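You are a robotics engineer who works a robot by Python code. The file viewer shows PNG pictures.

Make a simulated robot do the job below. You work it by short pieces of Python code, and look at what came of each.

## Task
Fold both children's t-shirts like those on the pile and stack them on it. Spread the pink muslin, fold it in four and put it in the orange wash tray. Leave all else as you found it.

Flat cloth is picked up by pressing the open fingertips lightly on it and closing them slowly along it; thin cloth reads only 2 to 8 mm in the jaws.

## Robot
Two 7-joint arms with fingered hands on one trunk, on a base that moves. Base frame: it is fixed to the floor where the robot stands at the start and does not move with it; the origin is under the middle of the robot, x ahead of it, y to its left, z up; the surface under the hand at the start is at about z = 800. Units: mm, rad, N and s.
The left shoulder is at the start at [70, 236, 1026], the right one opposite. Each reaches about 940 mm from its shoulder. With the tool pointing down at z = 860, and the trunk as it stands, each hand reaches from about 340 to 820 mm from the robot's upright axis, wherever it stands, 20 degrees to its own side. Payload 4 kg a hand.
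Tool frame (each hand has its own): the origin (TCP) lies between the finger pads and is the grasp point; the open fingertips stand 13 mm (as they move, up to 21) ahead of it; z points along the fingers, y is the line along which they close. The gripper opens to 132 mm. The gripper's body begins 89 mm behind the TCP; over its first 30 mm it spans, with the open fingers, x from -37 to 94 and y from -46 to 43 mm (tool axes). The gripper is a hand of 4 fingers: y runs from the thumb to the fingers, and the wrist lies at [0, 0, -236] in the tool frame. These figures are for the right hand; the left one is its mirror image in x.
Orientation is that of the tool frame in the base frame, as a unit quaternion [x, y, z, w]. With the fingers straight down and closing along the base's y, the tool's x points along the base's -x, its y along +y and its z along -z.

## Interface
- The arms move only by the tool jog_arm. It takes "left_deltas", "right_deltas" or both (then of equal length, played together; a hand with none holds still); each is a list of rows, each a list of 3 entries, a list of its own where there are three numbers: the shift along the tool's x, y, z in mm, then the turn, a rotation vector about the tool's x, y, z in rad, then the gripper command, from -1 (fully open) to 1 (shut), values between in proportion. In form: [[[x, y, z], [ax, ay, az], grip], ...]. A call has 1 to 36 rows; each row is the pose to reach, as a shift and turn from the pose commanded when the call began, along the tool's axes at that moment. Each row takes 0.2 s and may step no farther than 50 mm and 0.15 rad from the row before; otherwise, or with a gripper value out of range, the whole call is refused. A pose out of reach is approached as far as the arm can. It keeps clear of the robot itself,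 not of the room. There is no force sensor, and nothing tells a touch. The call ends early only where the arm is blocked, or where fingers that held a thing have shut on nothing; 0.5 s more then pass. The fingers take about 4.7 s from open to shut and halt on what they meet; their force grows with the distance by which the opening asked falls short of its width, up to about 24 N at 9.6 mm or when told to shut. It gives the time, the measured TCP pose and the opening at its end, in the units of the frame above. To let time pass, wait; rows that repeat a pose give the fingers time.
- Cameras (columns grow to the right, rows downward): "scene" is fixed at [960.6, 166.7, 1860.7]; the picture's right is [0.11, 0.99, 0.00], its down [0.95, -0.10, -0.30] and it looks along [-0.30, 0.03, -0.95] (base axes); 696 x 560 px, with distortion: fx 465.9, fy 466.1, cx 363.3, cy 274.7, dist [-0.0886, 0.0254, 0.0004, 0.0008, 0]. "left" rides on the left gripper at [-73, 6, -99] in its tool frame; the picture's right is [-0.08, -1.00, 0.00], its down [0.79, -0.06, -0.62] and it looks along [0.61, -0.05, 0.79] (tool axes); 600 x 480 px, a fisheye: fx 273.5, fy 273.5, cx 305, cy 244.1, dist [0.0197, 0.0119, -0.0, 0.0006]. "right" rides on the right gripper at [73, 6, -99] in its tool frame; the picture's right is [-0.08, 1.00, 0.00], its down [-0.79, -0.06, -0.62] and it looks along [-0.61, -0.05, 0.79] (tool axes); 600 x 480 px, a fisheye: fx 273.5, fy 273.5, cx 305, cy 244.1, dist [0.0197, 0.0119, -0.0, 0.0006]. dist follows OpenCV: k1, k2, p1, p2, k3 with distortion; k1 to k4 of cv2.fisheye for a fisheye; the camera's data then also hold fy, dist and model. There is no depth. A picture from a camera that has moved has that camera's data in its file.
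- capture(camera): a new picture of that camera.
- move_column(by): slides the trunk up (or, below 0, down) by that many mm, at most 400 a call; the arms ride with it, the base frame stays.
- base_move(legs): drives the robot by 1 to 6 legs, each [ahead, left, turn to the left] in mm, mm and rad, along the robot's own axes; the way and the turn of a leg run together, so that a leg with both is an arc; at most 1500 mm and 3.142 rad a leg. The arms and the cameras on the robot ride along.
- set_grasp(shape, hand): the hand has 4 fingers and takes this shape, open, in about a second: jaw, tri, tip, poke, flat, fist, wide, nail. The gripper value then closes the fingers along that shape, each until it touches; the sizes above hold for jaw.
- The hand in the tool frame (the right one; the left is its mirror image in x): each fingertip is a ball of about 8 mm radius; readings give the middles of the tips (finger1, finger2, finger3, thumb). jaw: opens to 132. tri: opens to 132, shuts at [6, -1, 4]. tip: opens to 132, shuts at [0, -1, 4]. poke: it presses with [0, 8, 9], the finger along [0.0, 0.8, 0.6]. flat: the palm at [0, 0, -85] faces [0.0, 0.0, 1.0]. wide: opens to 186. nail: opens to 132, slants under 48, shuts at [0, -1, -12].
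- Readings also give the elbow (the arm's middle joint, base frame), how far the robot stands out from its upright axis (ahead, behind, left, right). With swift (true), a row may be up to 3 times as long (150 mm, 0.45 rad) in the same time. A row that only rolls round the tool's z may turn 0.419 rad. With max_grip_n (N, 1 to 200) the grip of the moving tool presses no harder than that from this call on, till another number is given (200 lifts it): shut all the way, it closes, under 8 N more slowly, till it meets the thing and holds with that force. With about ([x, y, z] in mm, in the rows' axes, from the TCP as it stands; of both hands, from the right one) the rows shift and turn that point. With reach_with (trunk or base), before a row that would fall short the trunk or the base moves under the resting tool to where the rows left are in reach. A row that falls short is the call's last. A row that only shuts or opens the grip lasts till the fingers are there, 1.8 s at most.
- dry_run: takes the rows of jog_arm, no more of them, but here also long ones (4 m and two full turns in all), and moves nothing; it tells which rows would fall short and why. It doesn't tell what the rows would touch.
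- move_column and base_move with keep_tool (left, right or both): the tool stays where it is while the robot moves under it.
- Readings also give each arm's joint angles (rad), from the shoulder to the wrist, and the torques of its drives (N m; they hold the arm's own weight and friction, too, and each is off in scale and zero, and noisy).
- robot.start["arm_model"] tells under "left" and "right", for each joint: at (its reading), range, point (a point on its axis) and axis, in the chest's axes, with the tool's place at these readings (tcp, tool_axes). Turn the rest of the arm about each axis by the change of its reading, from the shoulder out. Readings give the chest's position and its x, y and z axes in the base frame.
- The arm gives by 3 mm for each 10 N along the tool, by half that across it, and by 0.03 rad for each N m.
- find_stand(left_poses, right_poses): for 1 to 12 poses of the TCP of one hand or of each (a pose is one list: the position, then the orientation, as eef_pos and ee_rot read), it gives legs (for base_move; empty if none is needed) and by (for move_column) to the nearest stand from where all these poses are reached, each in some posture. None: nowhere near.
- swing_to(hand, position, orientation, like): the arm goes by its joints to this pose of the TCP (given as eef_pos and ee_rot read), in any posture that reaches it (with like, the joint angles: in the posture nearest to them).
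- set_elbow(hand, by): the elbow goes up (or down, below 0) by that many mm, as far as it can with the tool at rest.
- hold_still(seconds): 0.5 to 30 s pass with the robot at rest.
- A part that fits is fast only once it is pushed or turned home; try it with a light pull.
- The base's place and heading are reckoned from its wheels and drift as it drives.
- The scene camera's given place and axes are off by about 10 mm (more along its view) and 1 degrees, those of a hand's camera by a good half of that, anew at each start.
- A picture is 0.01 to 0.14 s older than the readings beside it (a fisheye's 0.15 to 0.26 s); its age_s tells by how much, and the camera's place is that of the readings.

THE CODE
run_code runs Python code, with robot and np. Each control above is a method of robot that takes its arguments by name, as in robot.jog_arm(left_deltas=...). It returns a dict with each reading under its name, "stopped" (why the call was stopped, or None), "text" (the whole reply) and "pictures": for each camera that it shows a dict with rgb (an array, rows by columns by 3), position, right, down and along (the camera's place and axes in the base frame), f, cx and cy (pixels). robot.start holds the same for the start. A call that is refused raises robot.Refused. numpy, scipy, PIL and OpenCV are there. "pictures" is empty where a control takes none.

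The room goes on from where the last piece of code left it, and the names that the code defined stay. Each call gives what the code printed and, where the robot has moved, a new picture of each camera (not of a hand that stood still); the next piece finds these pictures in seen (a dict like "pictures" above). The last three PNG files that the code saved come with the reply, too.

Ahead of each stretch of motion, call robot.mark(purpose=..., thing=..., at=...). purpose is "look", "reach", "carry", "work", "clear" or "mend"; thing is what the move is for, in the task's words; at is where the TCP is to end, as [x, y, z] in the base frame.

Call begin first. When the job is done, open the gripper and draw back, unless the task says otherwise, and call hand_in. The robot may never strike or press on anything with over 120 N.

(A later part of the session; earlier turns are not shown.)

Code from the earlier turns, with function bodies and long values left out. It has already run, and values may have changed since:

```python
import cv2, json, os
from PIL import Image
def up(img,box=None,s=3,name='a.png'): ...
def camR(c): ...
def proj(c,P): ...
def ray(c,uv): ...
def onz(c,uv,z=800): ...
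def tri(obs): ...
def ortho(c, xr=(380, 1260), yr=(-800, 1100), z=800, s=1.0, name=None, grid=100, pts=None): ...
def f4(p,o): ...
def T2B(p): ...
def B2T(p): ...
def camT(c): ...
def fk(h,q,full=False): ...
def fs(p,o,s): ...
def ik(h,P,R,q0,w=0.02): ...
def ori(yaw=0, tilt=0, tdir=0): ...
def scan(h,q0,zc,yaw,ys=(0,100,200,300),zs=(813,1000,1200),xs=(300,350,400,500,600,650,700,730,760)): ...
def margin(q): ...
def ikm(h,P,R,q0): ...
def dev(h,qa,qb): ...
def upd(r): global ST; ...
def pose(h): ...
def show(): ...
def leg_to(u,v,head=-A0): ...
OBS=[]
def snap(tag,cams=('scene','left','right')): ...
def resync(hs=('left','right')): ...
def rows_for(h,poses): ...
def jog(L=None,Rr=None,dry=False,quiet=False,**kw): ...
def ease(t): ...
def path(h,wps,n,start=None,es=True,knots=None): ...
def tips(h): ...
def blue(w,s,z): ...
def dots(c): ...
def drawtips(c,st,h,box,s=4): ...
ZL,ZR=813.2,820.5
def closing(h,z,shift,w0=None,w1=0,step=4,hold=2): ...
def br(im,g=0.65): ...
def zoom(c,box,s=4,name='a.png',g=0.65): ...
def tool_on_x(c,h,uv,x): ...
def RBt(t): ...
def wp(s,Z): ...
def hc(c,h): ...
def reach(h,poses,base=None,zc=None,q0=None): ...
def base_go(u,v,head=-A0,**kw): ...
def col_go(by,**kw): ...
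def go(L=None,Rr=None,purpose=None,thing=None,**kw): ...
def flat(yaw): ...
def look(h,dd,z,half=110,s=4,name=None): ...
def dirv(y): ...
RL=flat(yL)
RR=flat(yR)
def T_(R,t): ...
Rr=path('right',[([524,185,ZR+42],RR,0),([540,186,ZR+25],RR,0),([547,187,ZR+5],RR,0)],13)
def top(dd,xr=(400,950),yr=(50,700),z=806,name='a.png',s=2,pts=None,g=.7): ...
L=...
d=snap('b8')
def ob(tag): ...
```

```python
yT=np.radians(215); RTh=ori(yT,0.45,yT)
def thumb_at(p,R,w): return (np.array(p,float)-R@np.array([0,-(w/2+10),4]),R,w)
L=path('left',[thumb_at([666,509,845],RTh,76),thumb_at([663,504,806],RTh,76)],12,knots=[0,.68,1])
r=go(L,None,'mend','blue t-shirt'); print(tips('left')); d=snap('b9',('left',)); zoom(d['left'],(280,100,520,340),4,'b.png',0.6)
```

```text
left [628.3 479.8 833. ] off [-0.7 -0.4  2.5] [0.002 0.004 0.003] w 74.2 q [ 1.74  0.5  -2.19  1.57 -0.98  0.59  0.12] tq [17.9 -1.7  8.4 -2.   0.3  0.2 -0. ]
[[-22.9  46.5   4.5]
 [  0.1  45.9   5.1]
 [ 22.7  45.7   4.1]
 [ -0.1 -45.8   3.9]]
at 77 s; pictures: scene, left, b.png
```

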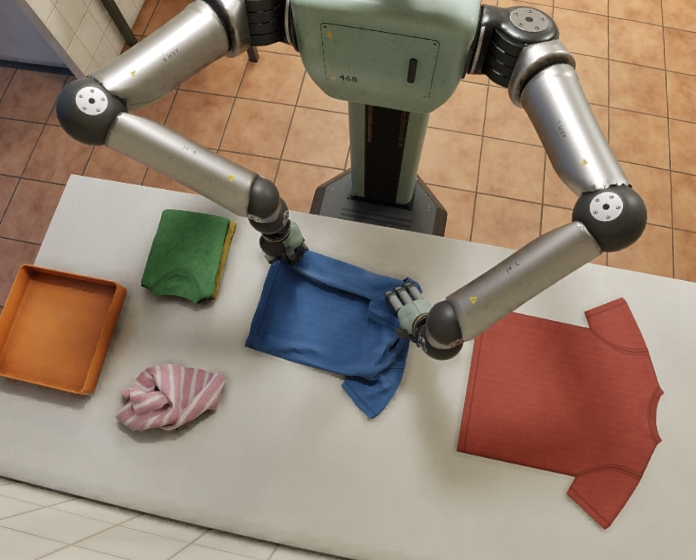

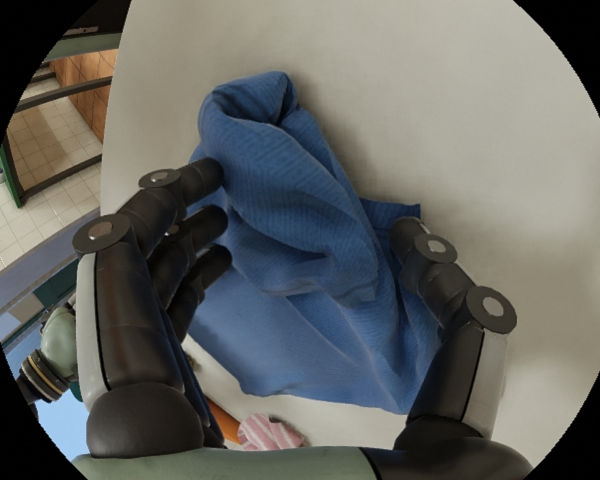

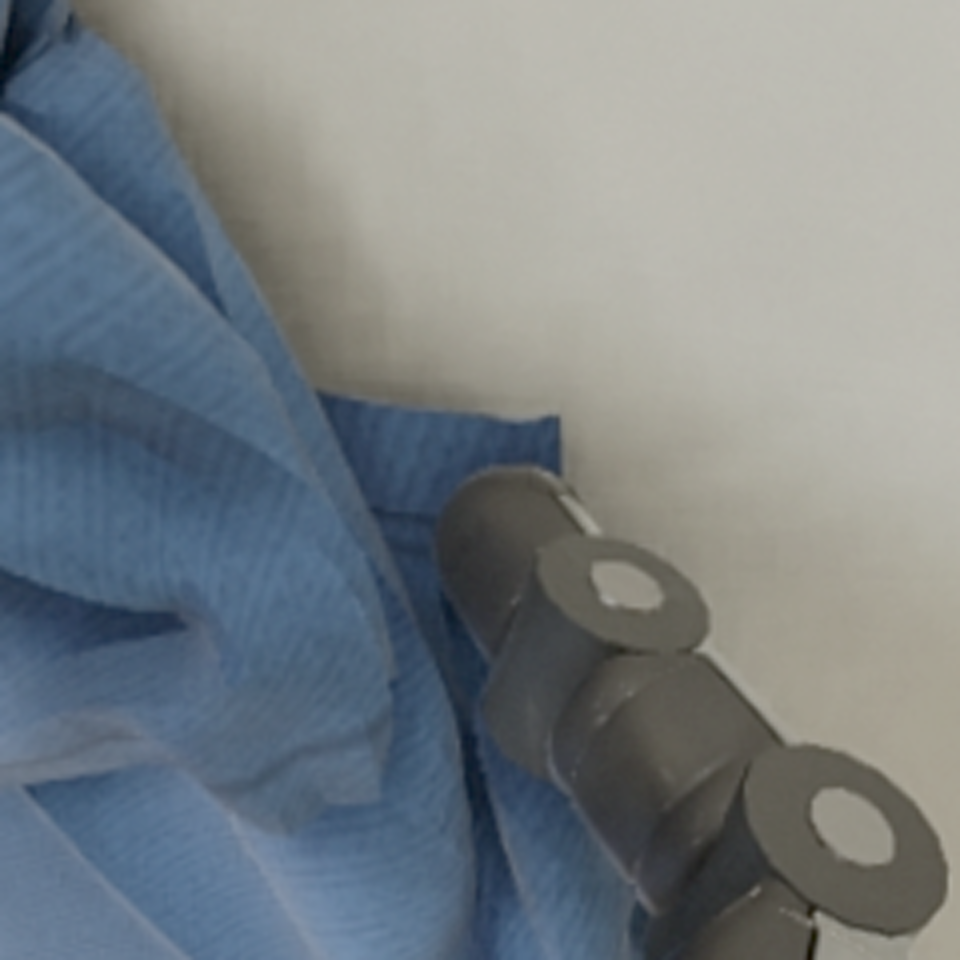

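```python
L=path('left',[thumb_at([672,545,805.5],RTh,76),thumb_at([688,590,805.5],RTh,76)],12)
r=go(L,None,'mend','blue t-shirt'); print(tips('left')); d=snap('b10'); top(d)
```

```text
left [653.5 563.6 833. ] off [-0.5 -2.6  3. ] [ 0.002 -0.002 -0.001] w 76.6 q [ 1.71  0.6  -2.18  1.42 -1.13  0.63 -0.16] tq [16.8 -0.2  6.  -3.  -0.5 -0.5 -0. ]
[[-22.9  46.5   4.5]
 [ -0.1  45.9   5.8]
 [ 23.3  46.8   5.3]
 [ -0.4 -48.3   2.7]]
at 80 s; pictures: scene, left, a.png
```

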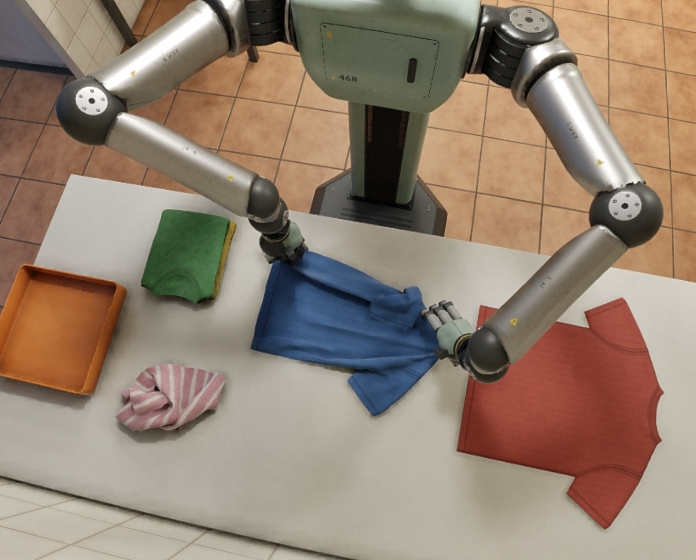

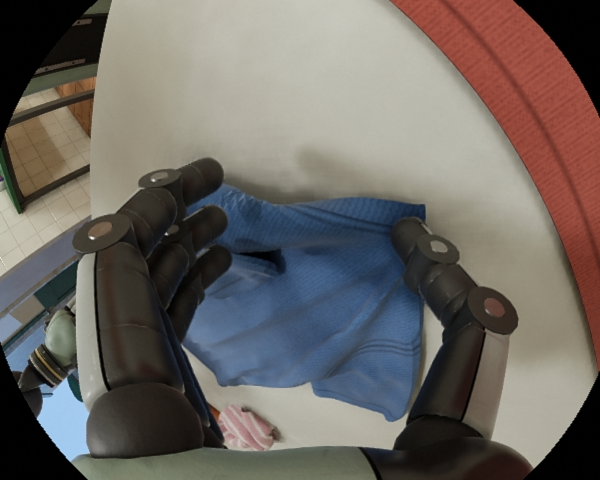

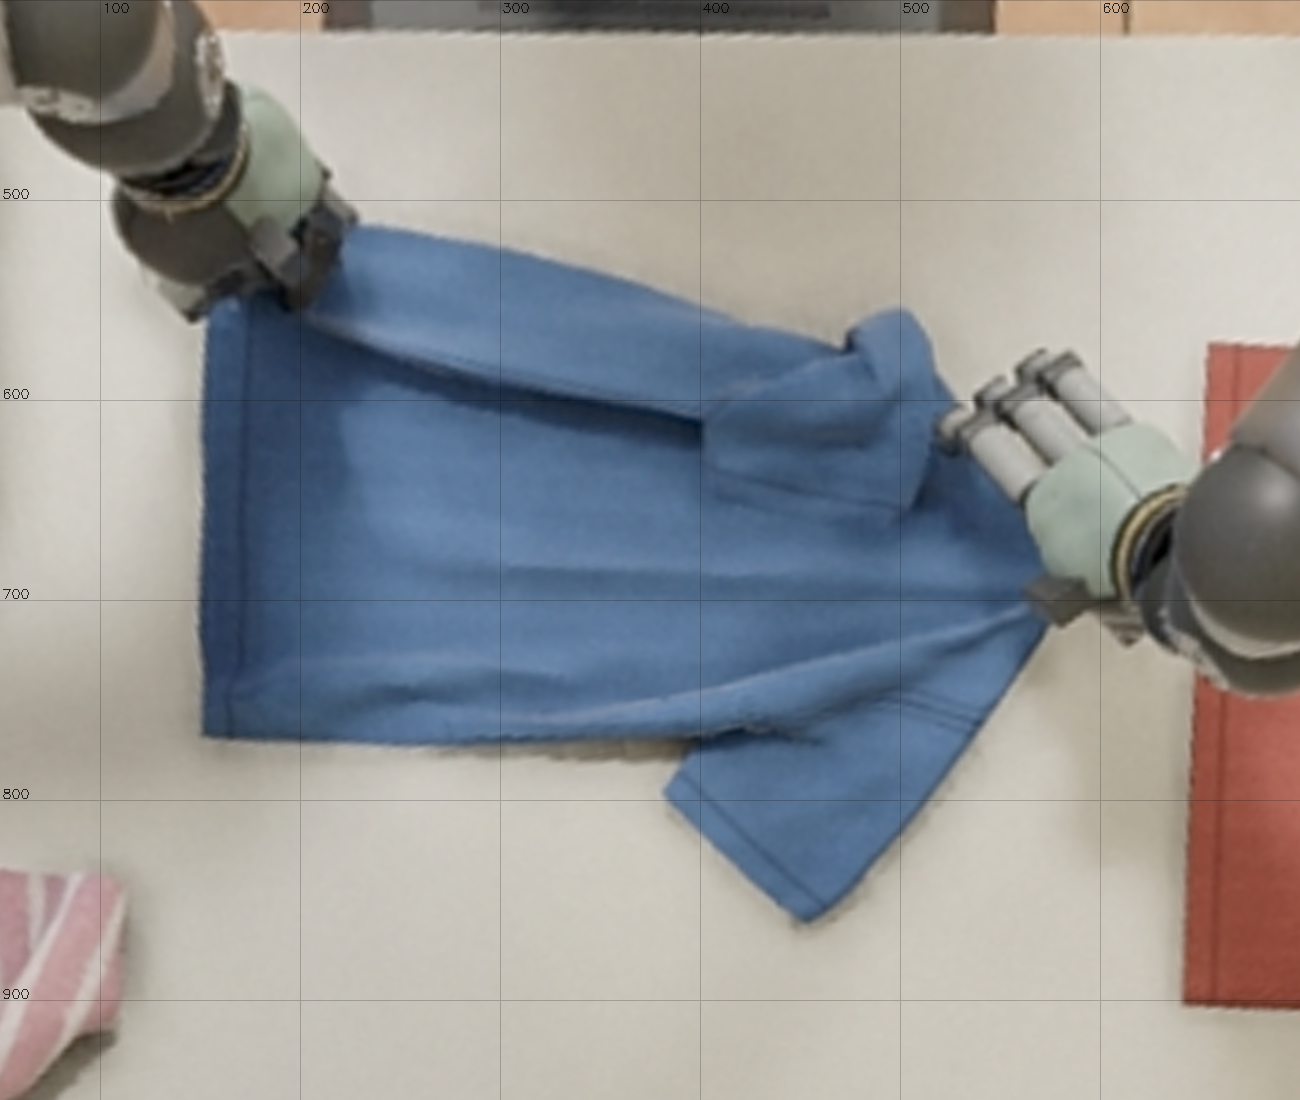

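```python
L=path('left',[thumb_at([682,588,835],RTh,76),thumb_at([625,575,875],RTh,76)],8)
r=go(L,None,'mend','blue t-shirt'); d=snap('b11'); top(d); zoom(d['left'],(160,120,520,400),3,'b.png',0.6)
```

```text
left [590.8 549.8 899.9] off [-0.3 -1.4  0.4] [-0.001  0.009  0.001] w 76.6 q [ 1.83  0.78 -2.07  1.78 -1.22  0.57  0.03] tq [17.1 -3.1  9.8 -2.2 -0.   0.7 -0.1]
at 83 s; pictures: scene, left, a.png, b.png
```

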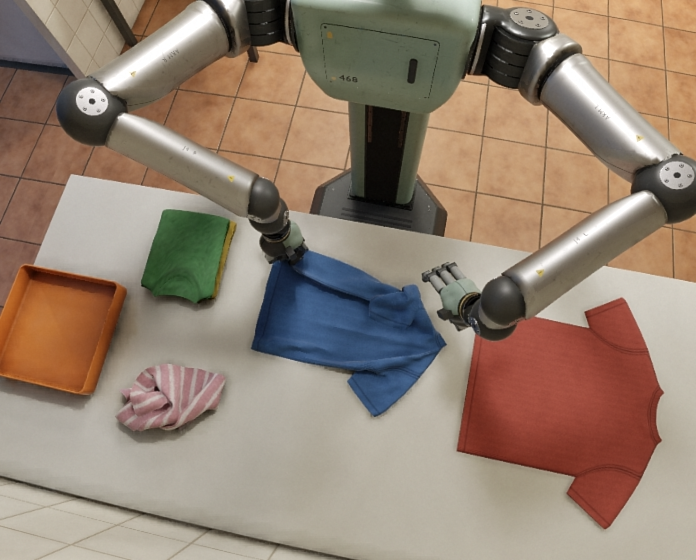

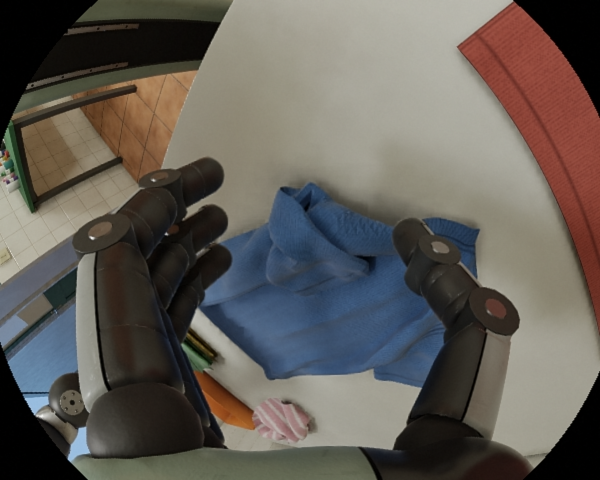

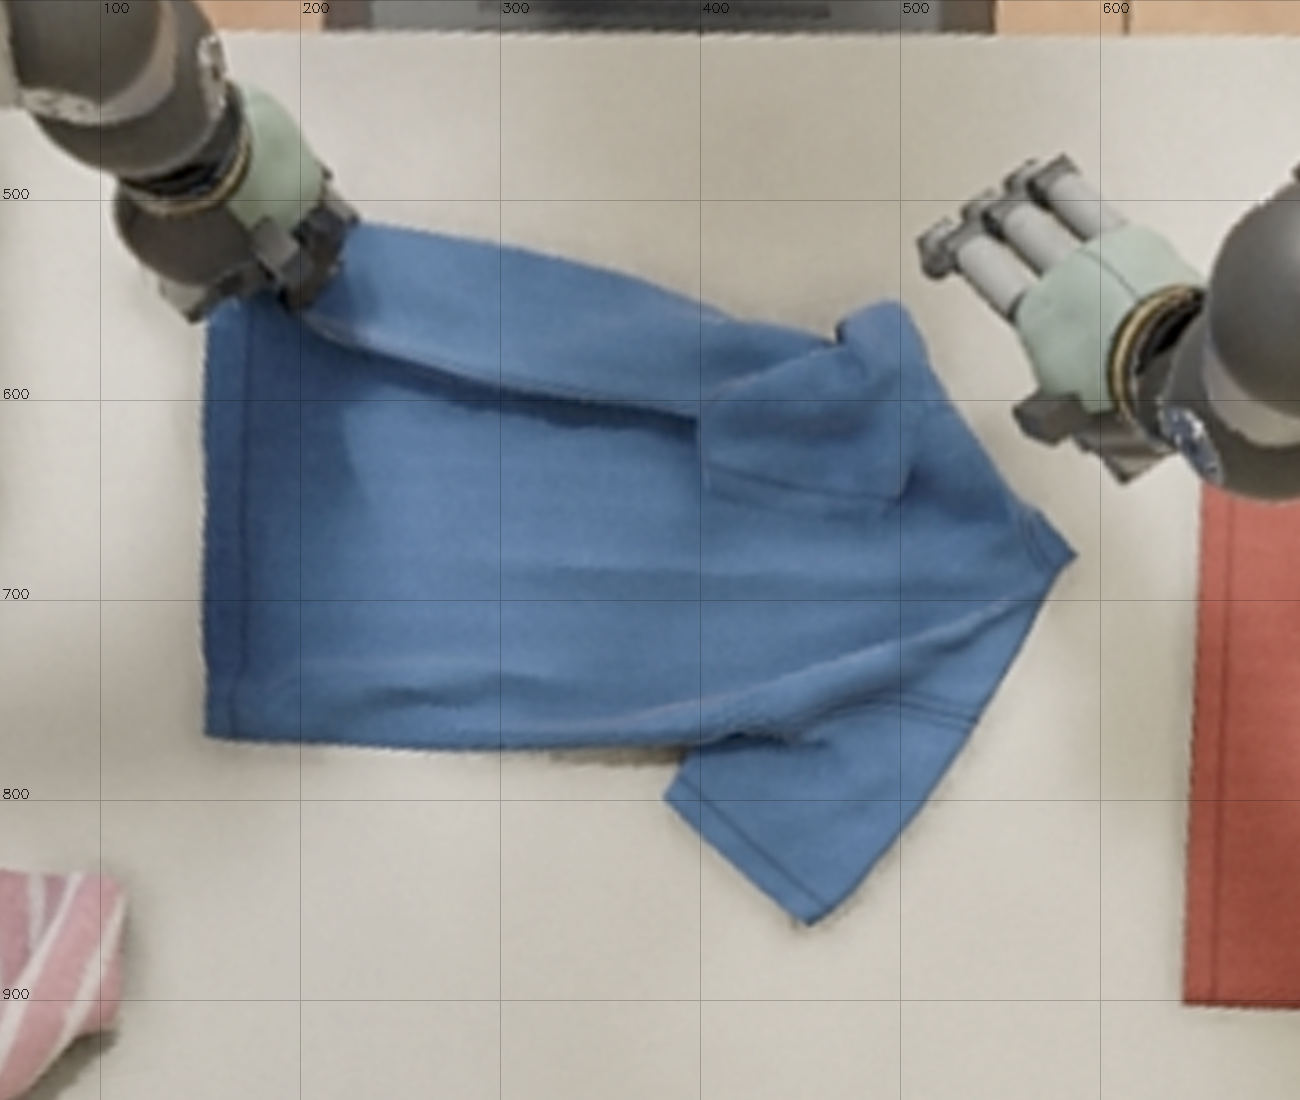

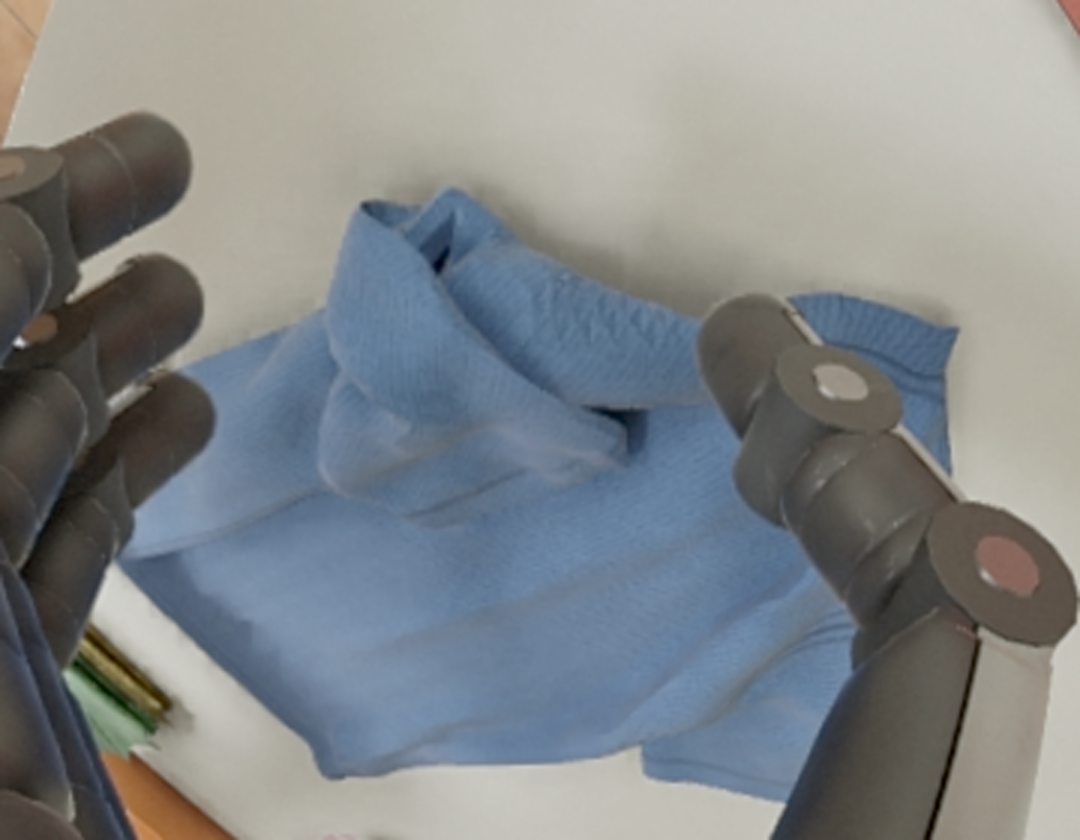

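```python
yL=np.radians(185); yR=np.radians(135); RL=flat(yL); RR2=flat(yR)
Rr=path('right',[([559,175,ZR+6],RR,36),([575,175,ZR+45],RR,38),([700,178,ZR+55],RR2,38),([747,180,ZR+18],RR2,38)],20,knots=[0,.35,.52,.8,1],es=False)
L=path('left',[([720,500,ZL+85],ori(np.radians(198),0.2,np.radians(198)),55),([823,457,ZL+18],RL,38)],20)
r=go(L,Rr,'reach','blue t-shirt'); d=snap('b12'); top(d,name='c.png')
look('left',d,ZL-13,name='a.png'); look('right',d,ZR-13,name='b.png')
```

```text
left [822.9 456.7 831.1] off [-0.1 -0.3 -0.1] [-0.002  0.01   0.005] w 38.0 q [ 1.67  0.05 -2.26  0.85 -1.1   0.52 -0.59] tq [23.8 -0.   6.4 -5.1  0.   0.2 -0.1]
right [745.3 178.4 839.7] off [-1.7 -1.6  1.2] [0.003 0.007 0.006] w 37.3 q [ 1.79  0.36 -2.2   1.42 -1.05  0.3   0.28] tq [23.  -0.2  7.2 -2.1  0.   0.1 -0. ]
at 88 s; pictures: scene, right, left, c.png, a.png, b.png
```

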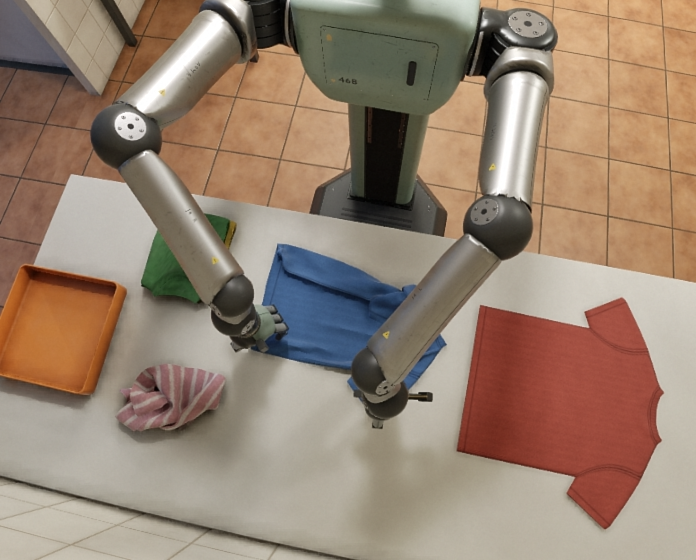

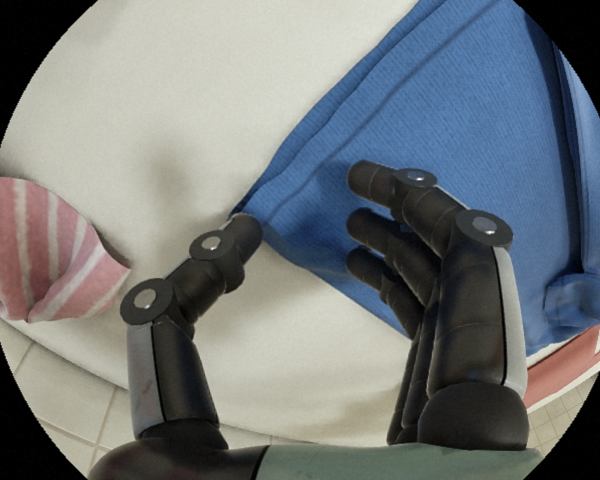

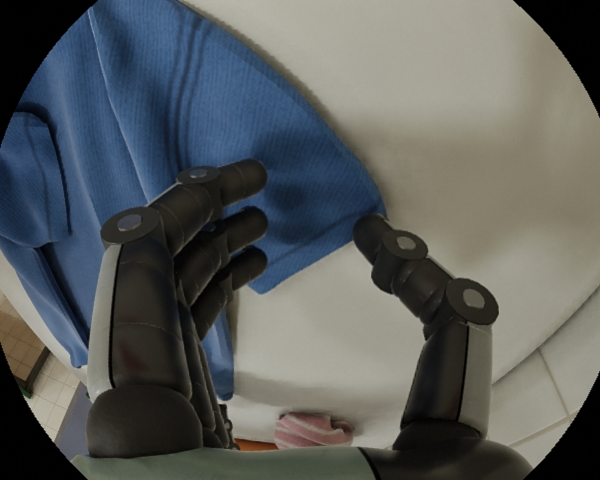

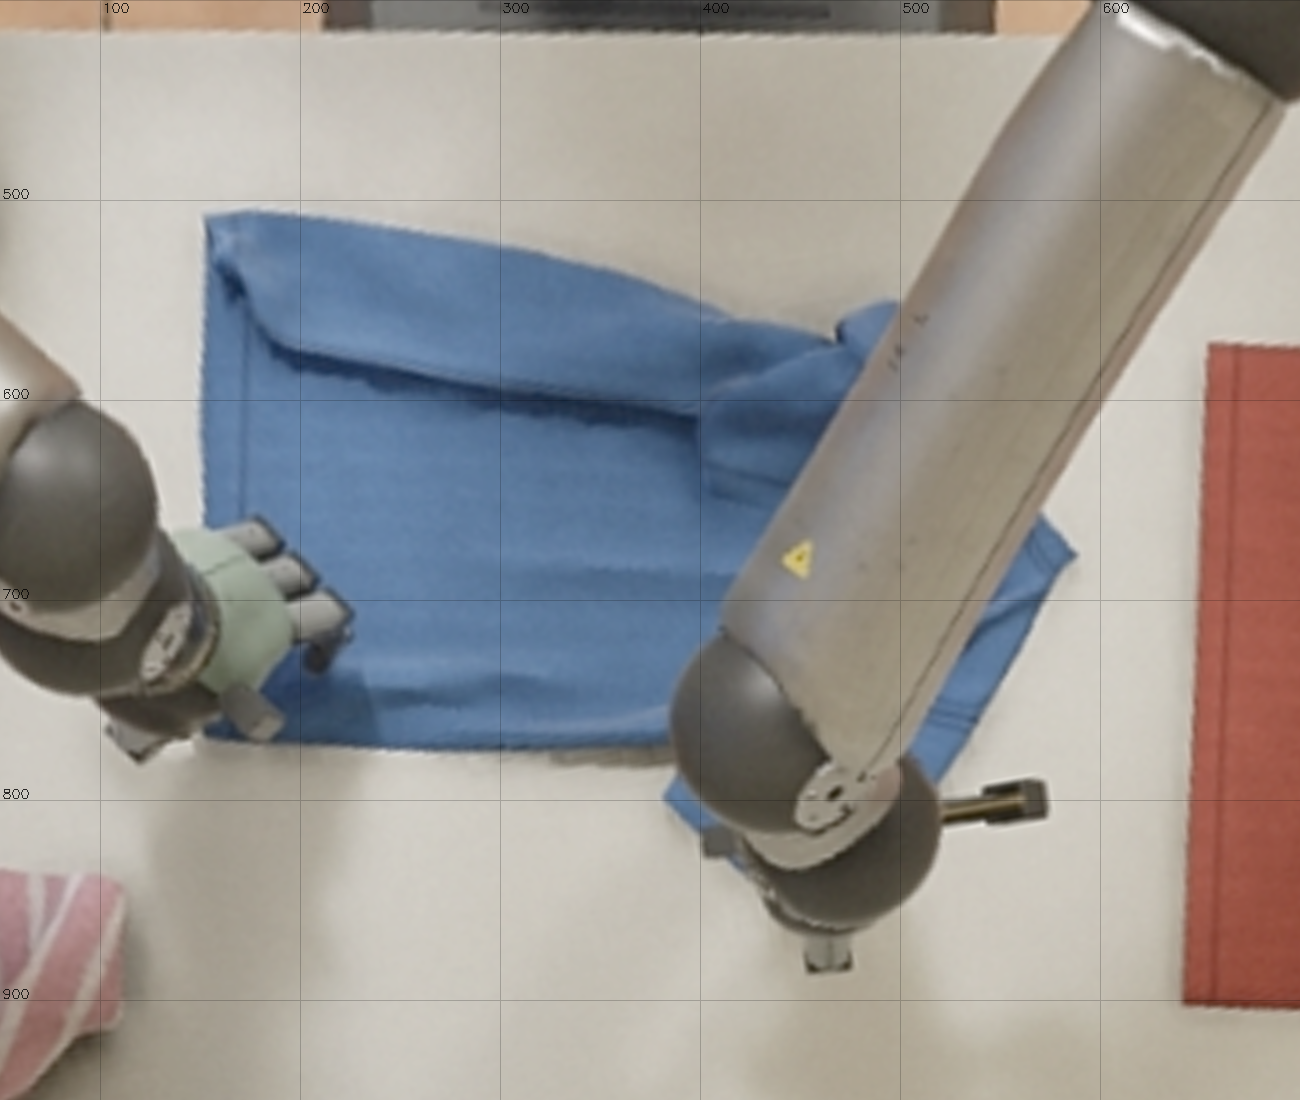

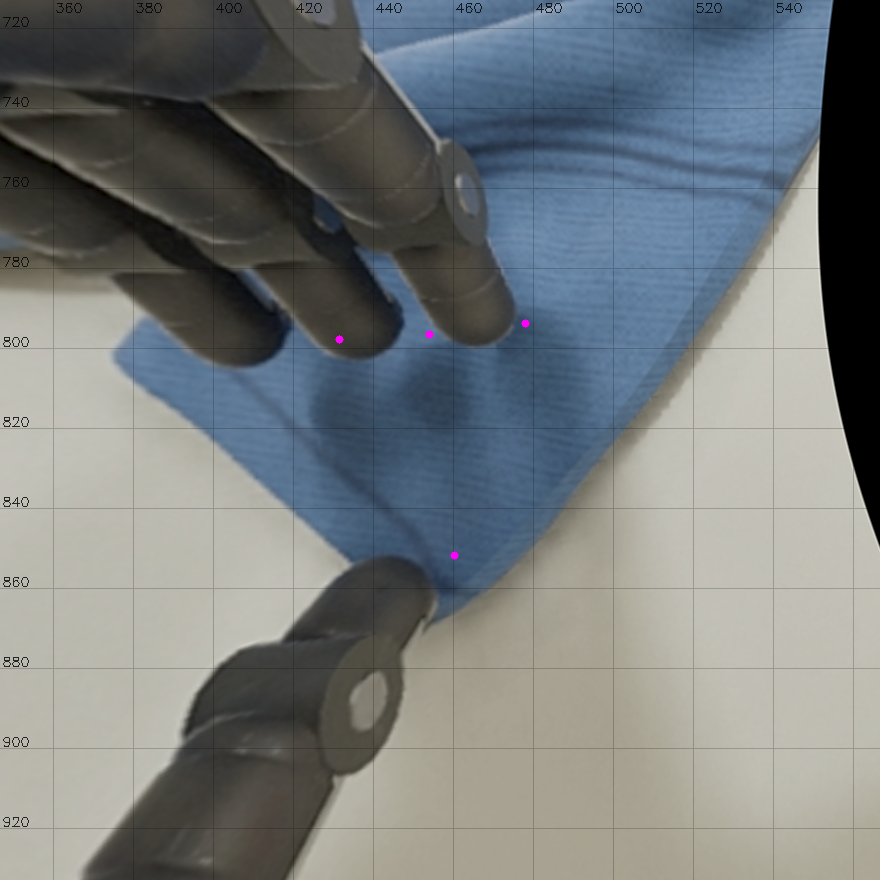

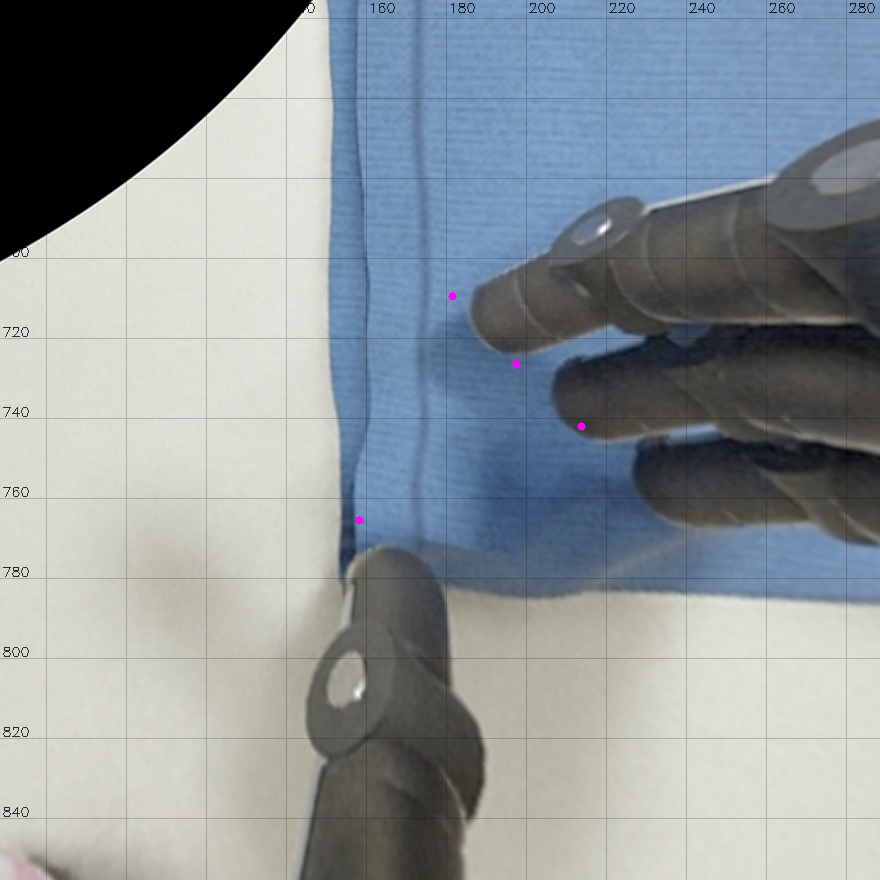

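```python
def pinch_rows(h,xy,R,z,w,shift,nd=4,hold=3):
    a=path(h,[([xy[0],xy[1],z],R,w)],nd); P=np.array(a[-1][0]); n=int(round(w/4)); y=R[:2,1]/np.linalg.norm(R[:2,1])
    a.append(a[-1])
    for i in range(1,n+1):
        t=i/n; a.append((P+np.r_[y*shift*min(1,t*1.05),0],R,w*(1-t)))
    return a+[a[-1]]*hold
L=pinch_rows('left',(830,455),RL,ZL-2.2,38,15); Rr=pinch_rows('right',(754,183),RR2,ZR-2.8,38,15)
r=go(L,Rr,'reach','blue t-shirt'); print(tips('left'),tips('right')); d=snap('b13')
def both(dd,box=(170,120,450,330),s=3.5,name='a.png',g=.6): Image.fromarray(np.vstack([cv2.resize(br(dd[h]['rgb'][box[1]:box[3],box[0]:box[2]],g),None,fx=s,fy=s,interpolation=cv2.INTER_CUBIC) for h in('left','right') if h in dd])).save(name)
both(d)
```

```text
left [815.5 452.6 812.4] off [ 0.5 -1.1  1.4] [-0.003  0.008  0.005] w 3.0 q [ 1.63  0.06 -2.2   0.86 -1.12  0.46 -0.6 ] tq [20.9 -0.8  5.6 -4.1 -0.2  0.2 -0.2]
right [742.  192.1 820.8] off [-1.4 -1.5  3.1] [-0.     0.005  0.006] w 2.6 q [ 1.75  0.33 -2.19  1.41 -1.04  0.27  0.3 ] tq [20.2 -1.   6.4 -1.3  0.   0.4 -0. ]
[[-22.5   2.8   3.7]
 [  0.2  12.    5.3]
 [ 23.3   3.2   3.2]
 [  0.3  -6.    0.8]] [[ 22.7   3.9   2.9]
 [ -0.3  12.1   4.6]
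 [-23.1   2.    3.2]
 [  0.3  -4.8   0.6]]
at 92 s; pictures: scene, right, left, a.png
```

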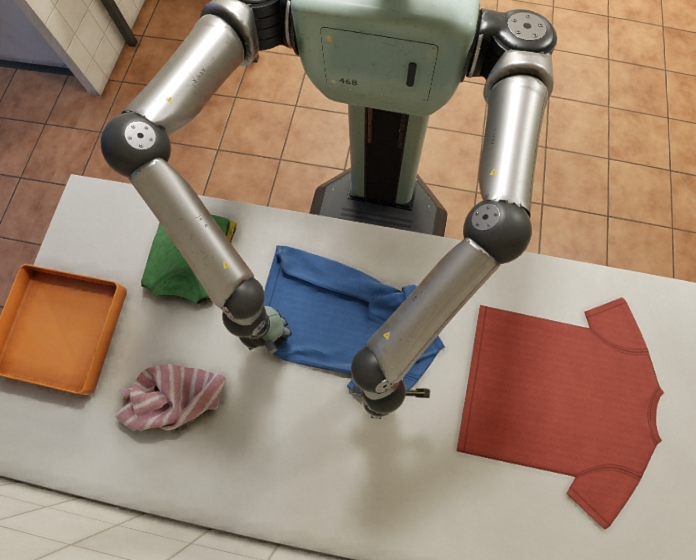

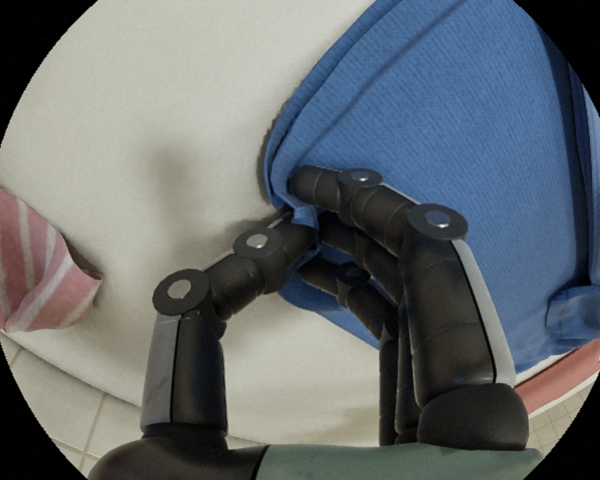

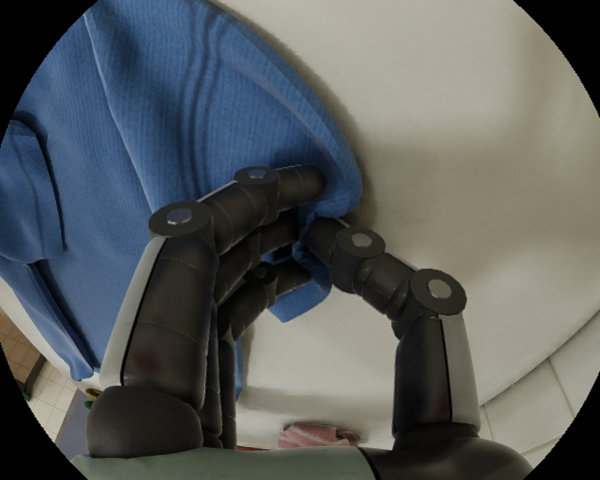

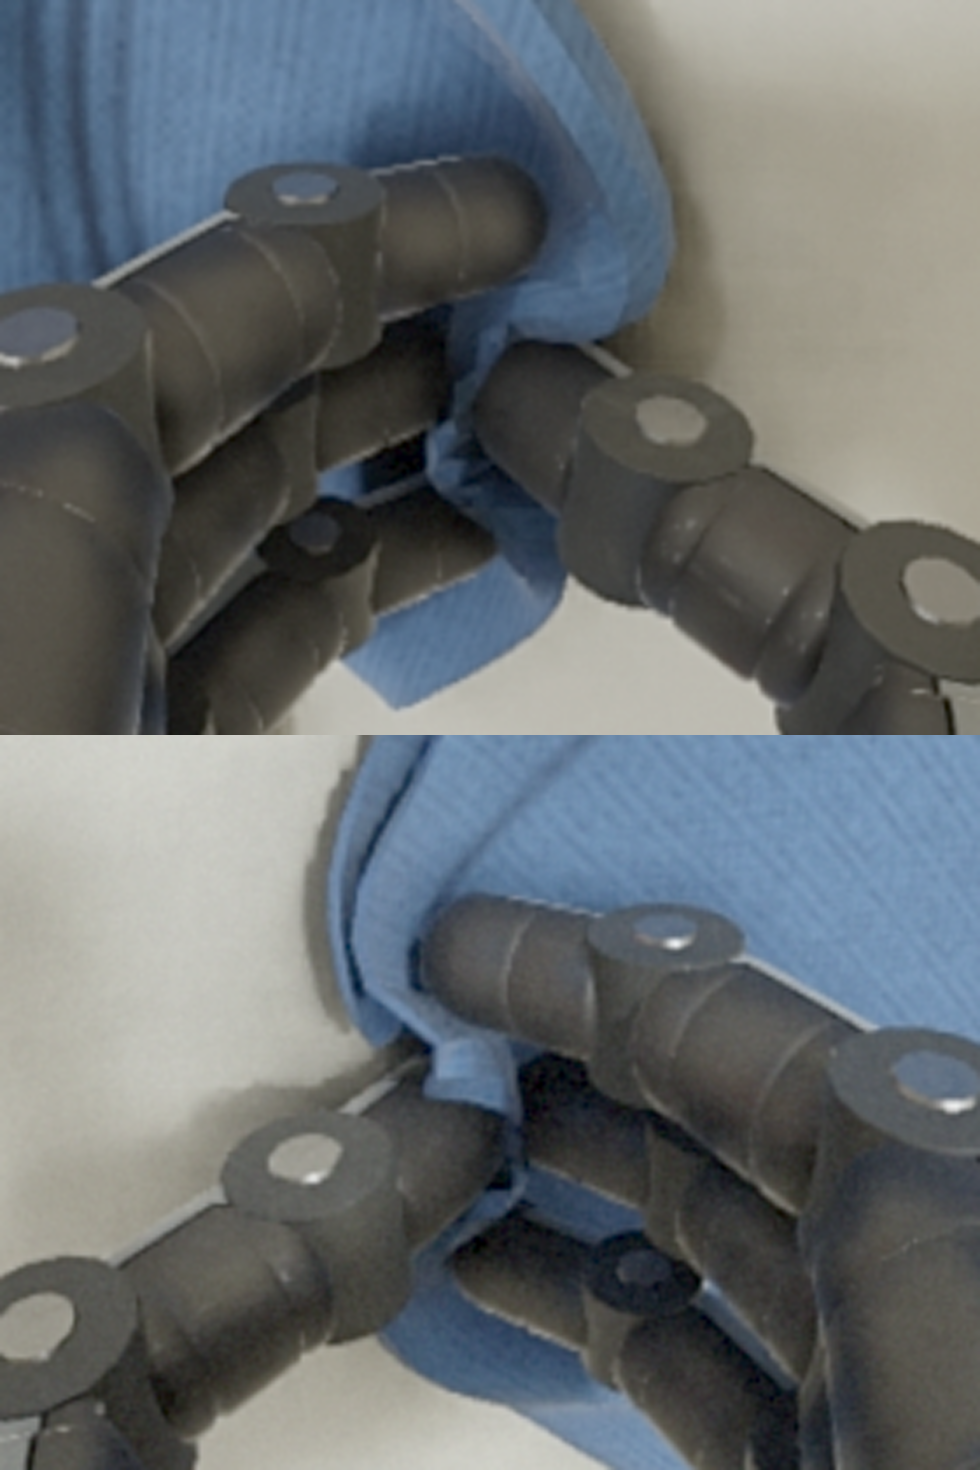

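```python
def lean(yawd,t): y=np.radians(yawd); return ori(y,t,y+np.pi)   # wrist leans to the fingers' side
L=path('left',[([818,455,ZL+45],lean(184,0.03),0),([785,458,ZL+100],lean(182,0.12),0),([718,462,ZL+125],lean(180,0.25),0),([648,465,ZL+95],lean(177,0.4),0),([604,466,ZL+34],lean(175,0.5),0)],20,knots=[0,.16,.35,.57,.79,1])
Rr=path('right',[([742,192,ZR+18],lean(145,0.03),0),([728,192,ZR+38],lean(165,0.12),0),([700,192,ZR+47],lean(188,0.25),0),([676,192,ZR+36],lean(208,0.4),0),([661,192,ZR+15],lean(220,0.5),0)],20,knots=[0,.16,.35,.57,.79,1])
r=go(L,Rr,'work','blue t-shirt'); d=snap('b14'); top(d,name='c.png')
```

```text
left [603.5 464.7 848.1] off [-0.5 -1.3  0.9] [-0.002  0.008  0.002] w 0.3 q [ 1.75  0.5  -2.14  2.31 -1.14 -0.69  0.09] tq [15.9 -0.8  8.4 -0.3 -0.1 -0.3 -0.1]
right [659.2 190.2 837. ] off [-1.8 -1.8  1.5] [-0.001 -0.001  0.003] w 0.0 q [ 1.73  0.88 -2.18  2.13 -0.62 -0.37 -1.22] tq [16.4 -1.7  8.2  1.   0.9 -0.1  0. ]
at 97 s; pictures: scene, right, left, c.png
```

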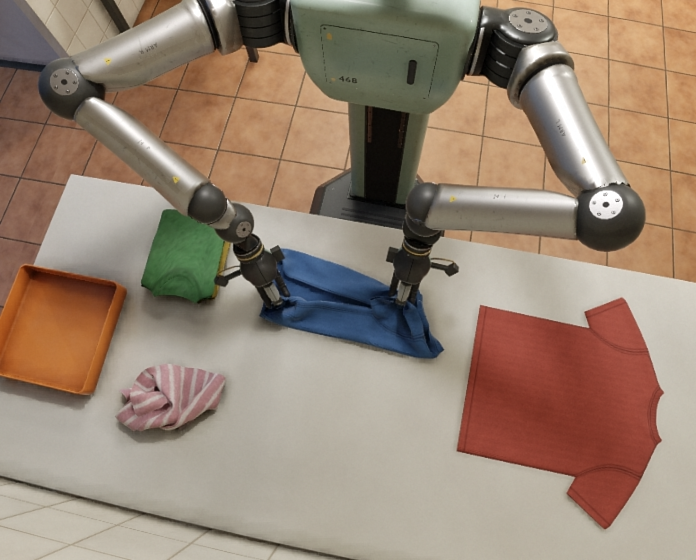

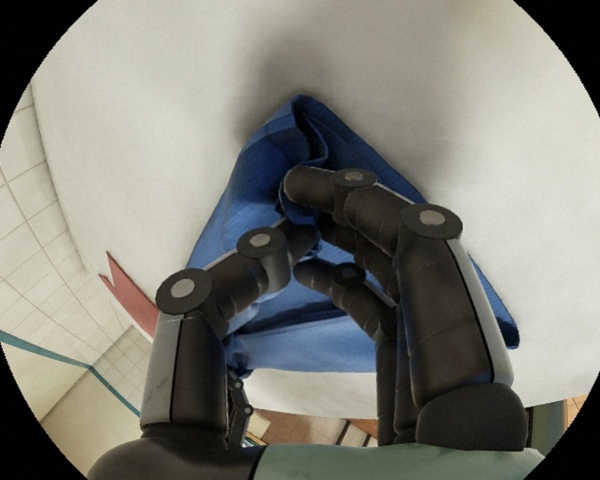

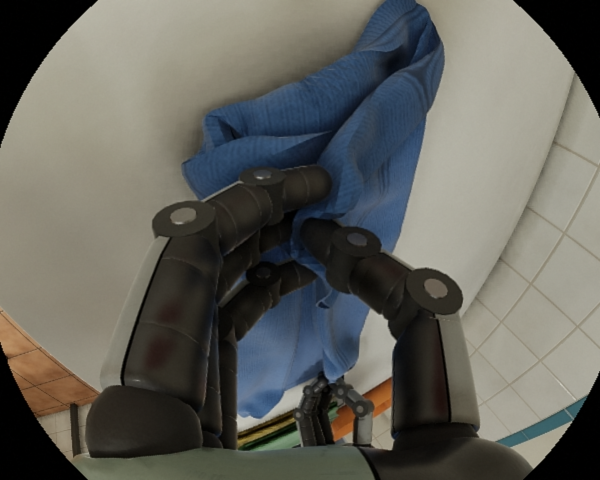

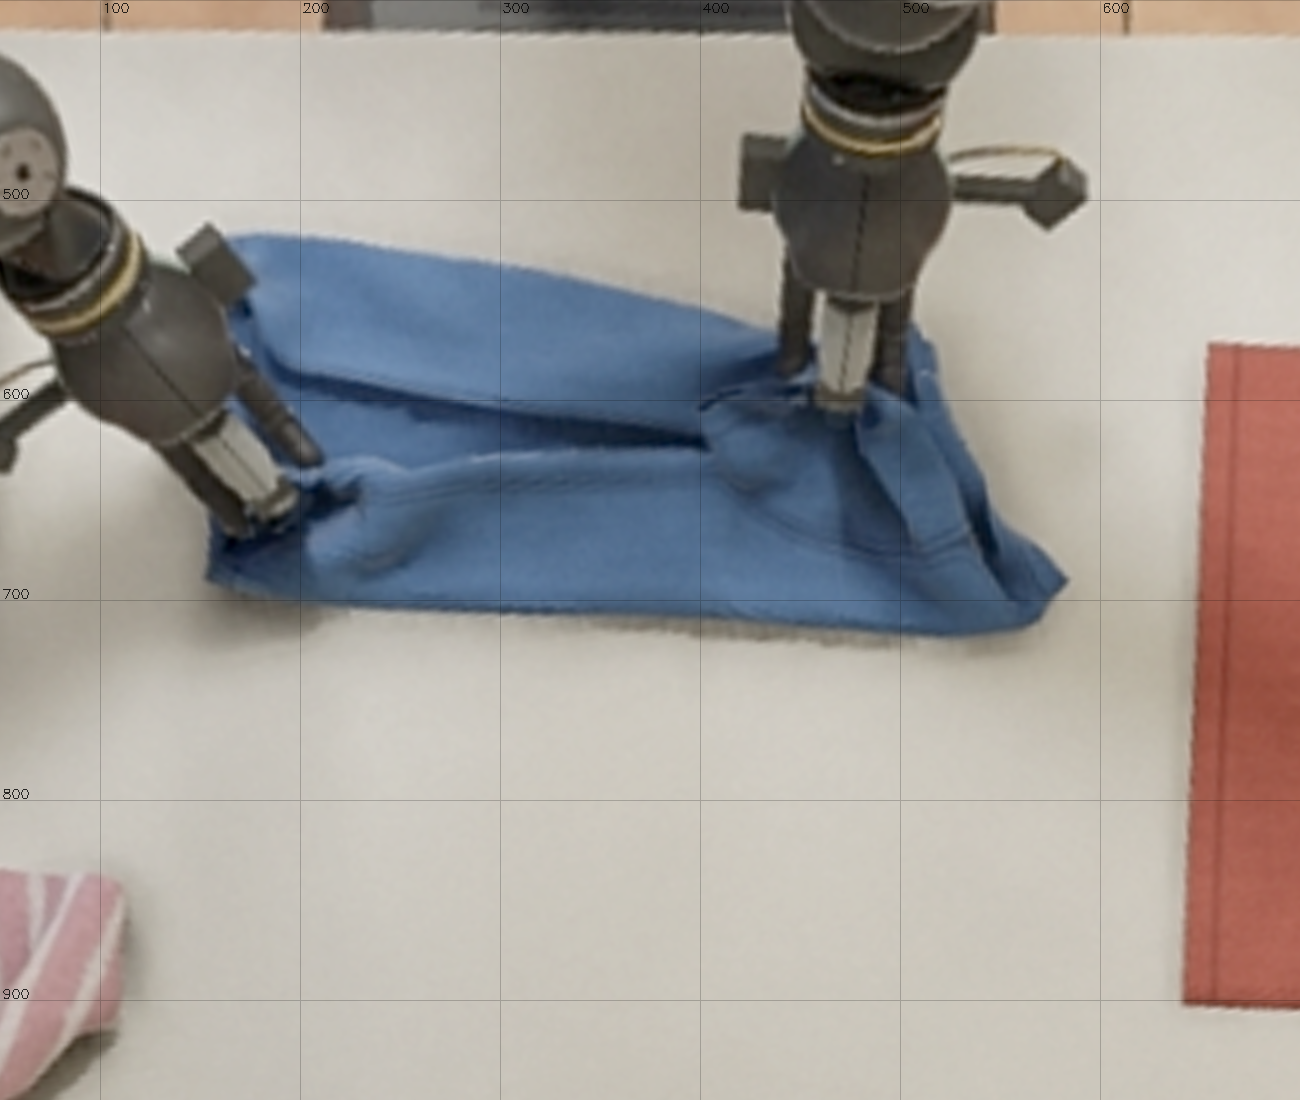

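```python
L=path('left',[([600,466,ZL+38],lean(175,0.5),34),([570,468,ZL+48],lean(175,0.4),40),([550,480,ZL+105],lean(180,0.1),40)],15,knots=[0,.45,.72,1],es=False)
Rr=path('right',[([658,190,ZR+18],lean(220,0.5),34),([632,168,ZR+26],lean(220,0.4),40),([610,160,ZR+95],lean(205,0.1),40)],15,knots=[0,.45,.72,1],es=False)
r=go(L,Rr,'clear','blue t-shirt'); d=snap('b15'); top(d,name='c.png',xr=(450,800),yr=(100,650),s=2.5)
zoom(d['left'],(200,20,520,420),3,'a.png',0.6); zoom(d['right'],(150,60,480,380),3,'b.png',0.6)
```

```text
left [550.  479.5 920. ] off [-0.  -0.5  1.8] [-0.003  0.002  0.004] w 38.9 q [ 1.96  0.59 -1.98  2.33 -1.23  0.01  0.13] tq [14.3 -2.1  8.3 -2.  -0.  -0.  -0.1]
right [608.6 159.1 916.5] off [-1.4 -0.9  1. ] [-0.001 -0.003  0.   ] w 39.3 q [ 1.97  0.73 -2.05  2.16 -1.18  0.04 -0.62] tq [16.2 -2.5  7.4 -1.3  0.2 -0.1  0. ]
at 102 s; pictures: scene, right, left, c.png, a.png, b.png
```

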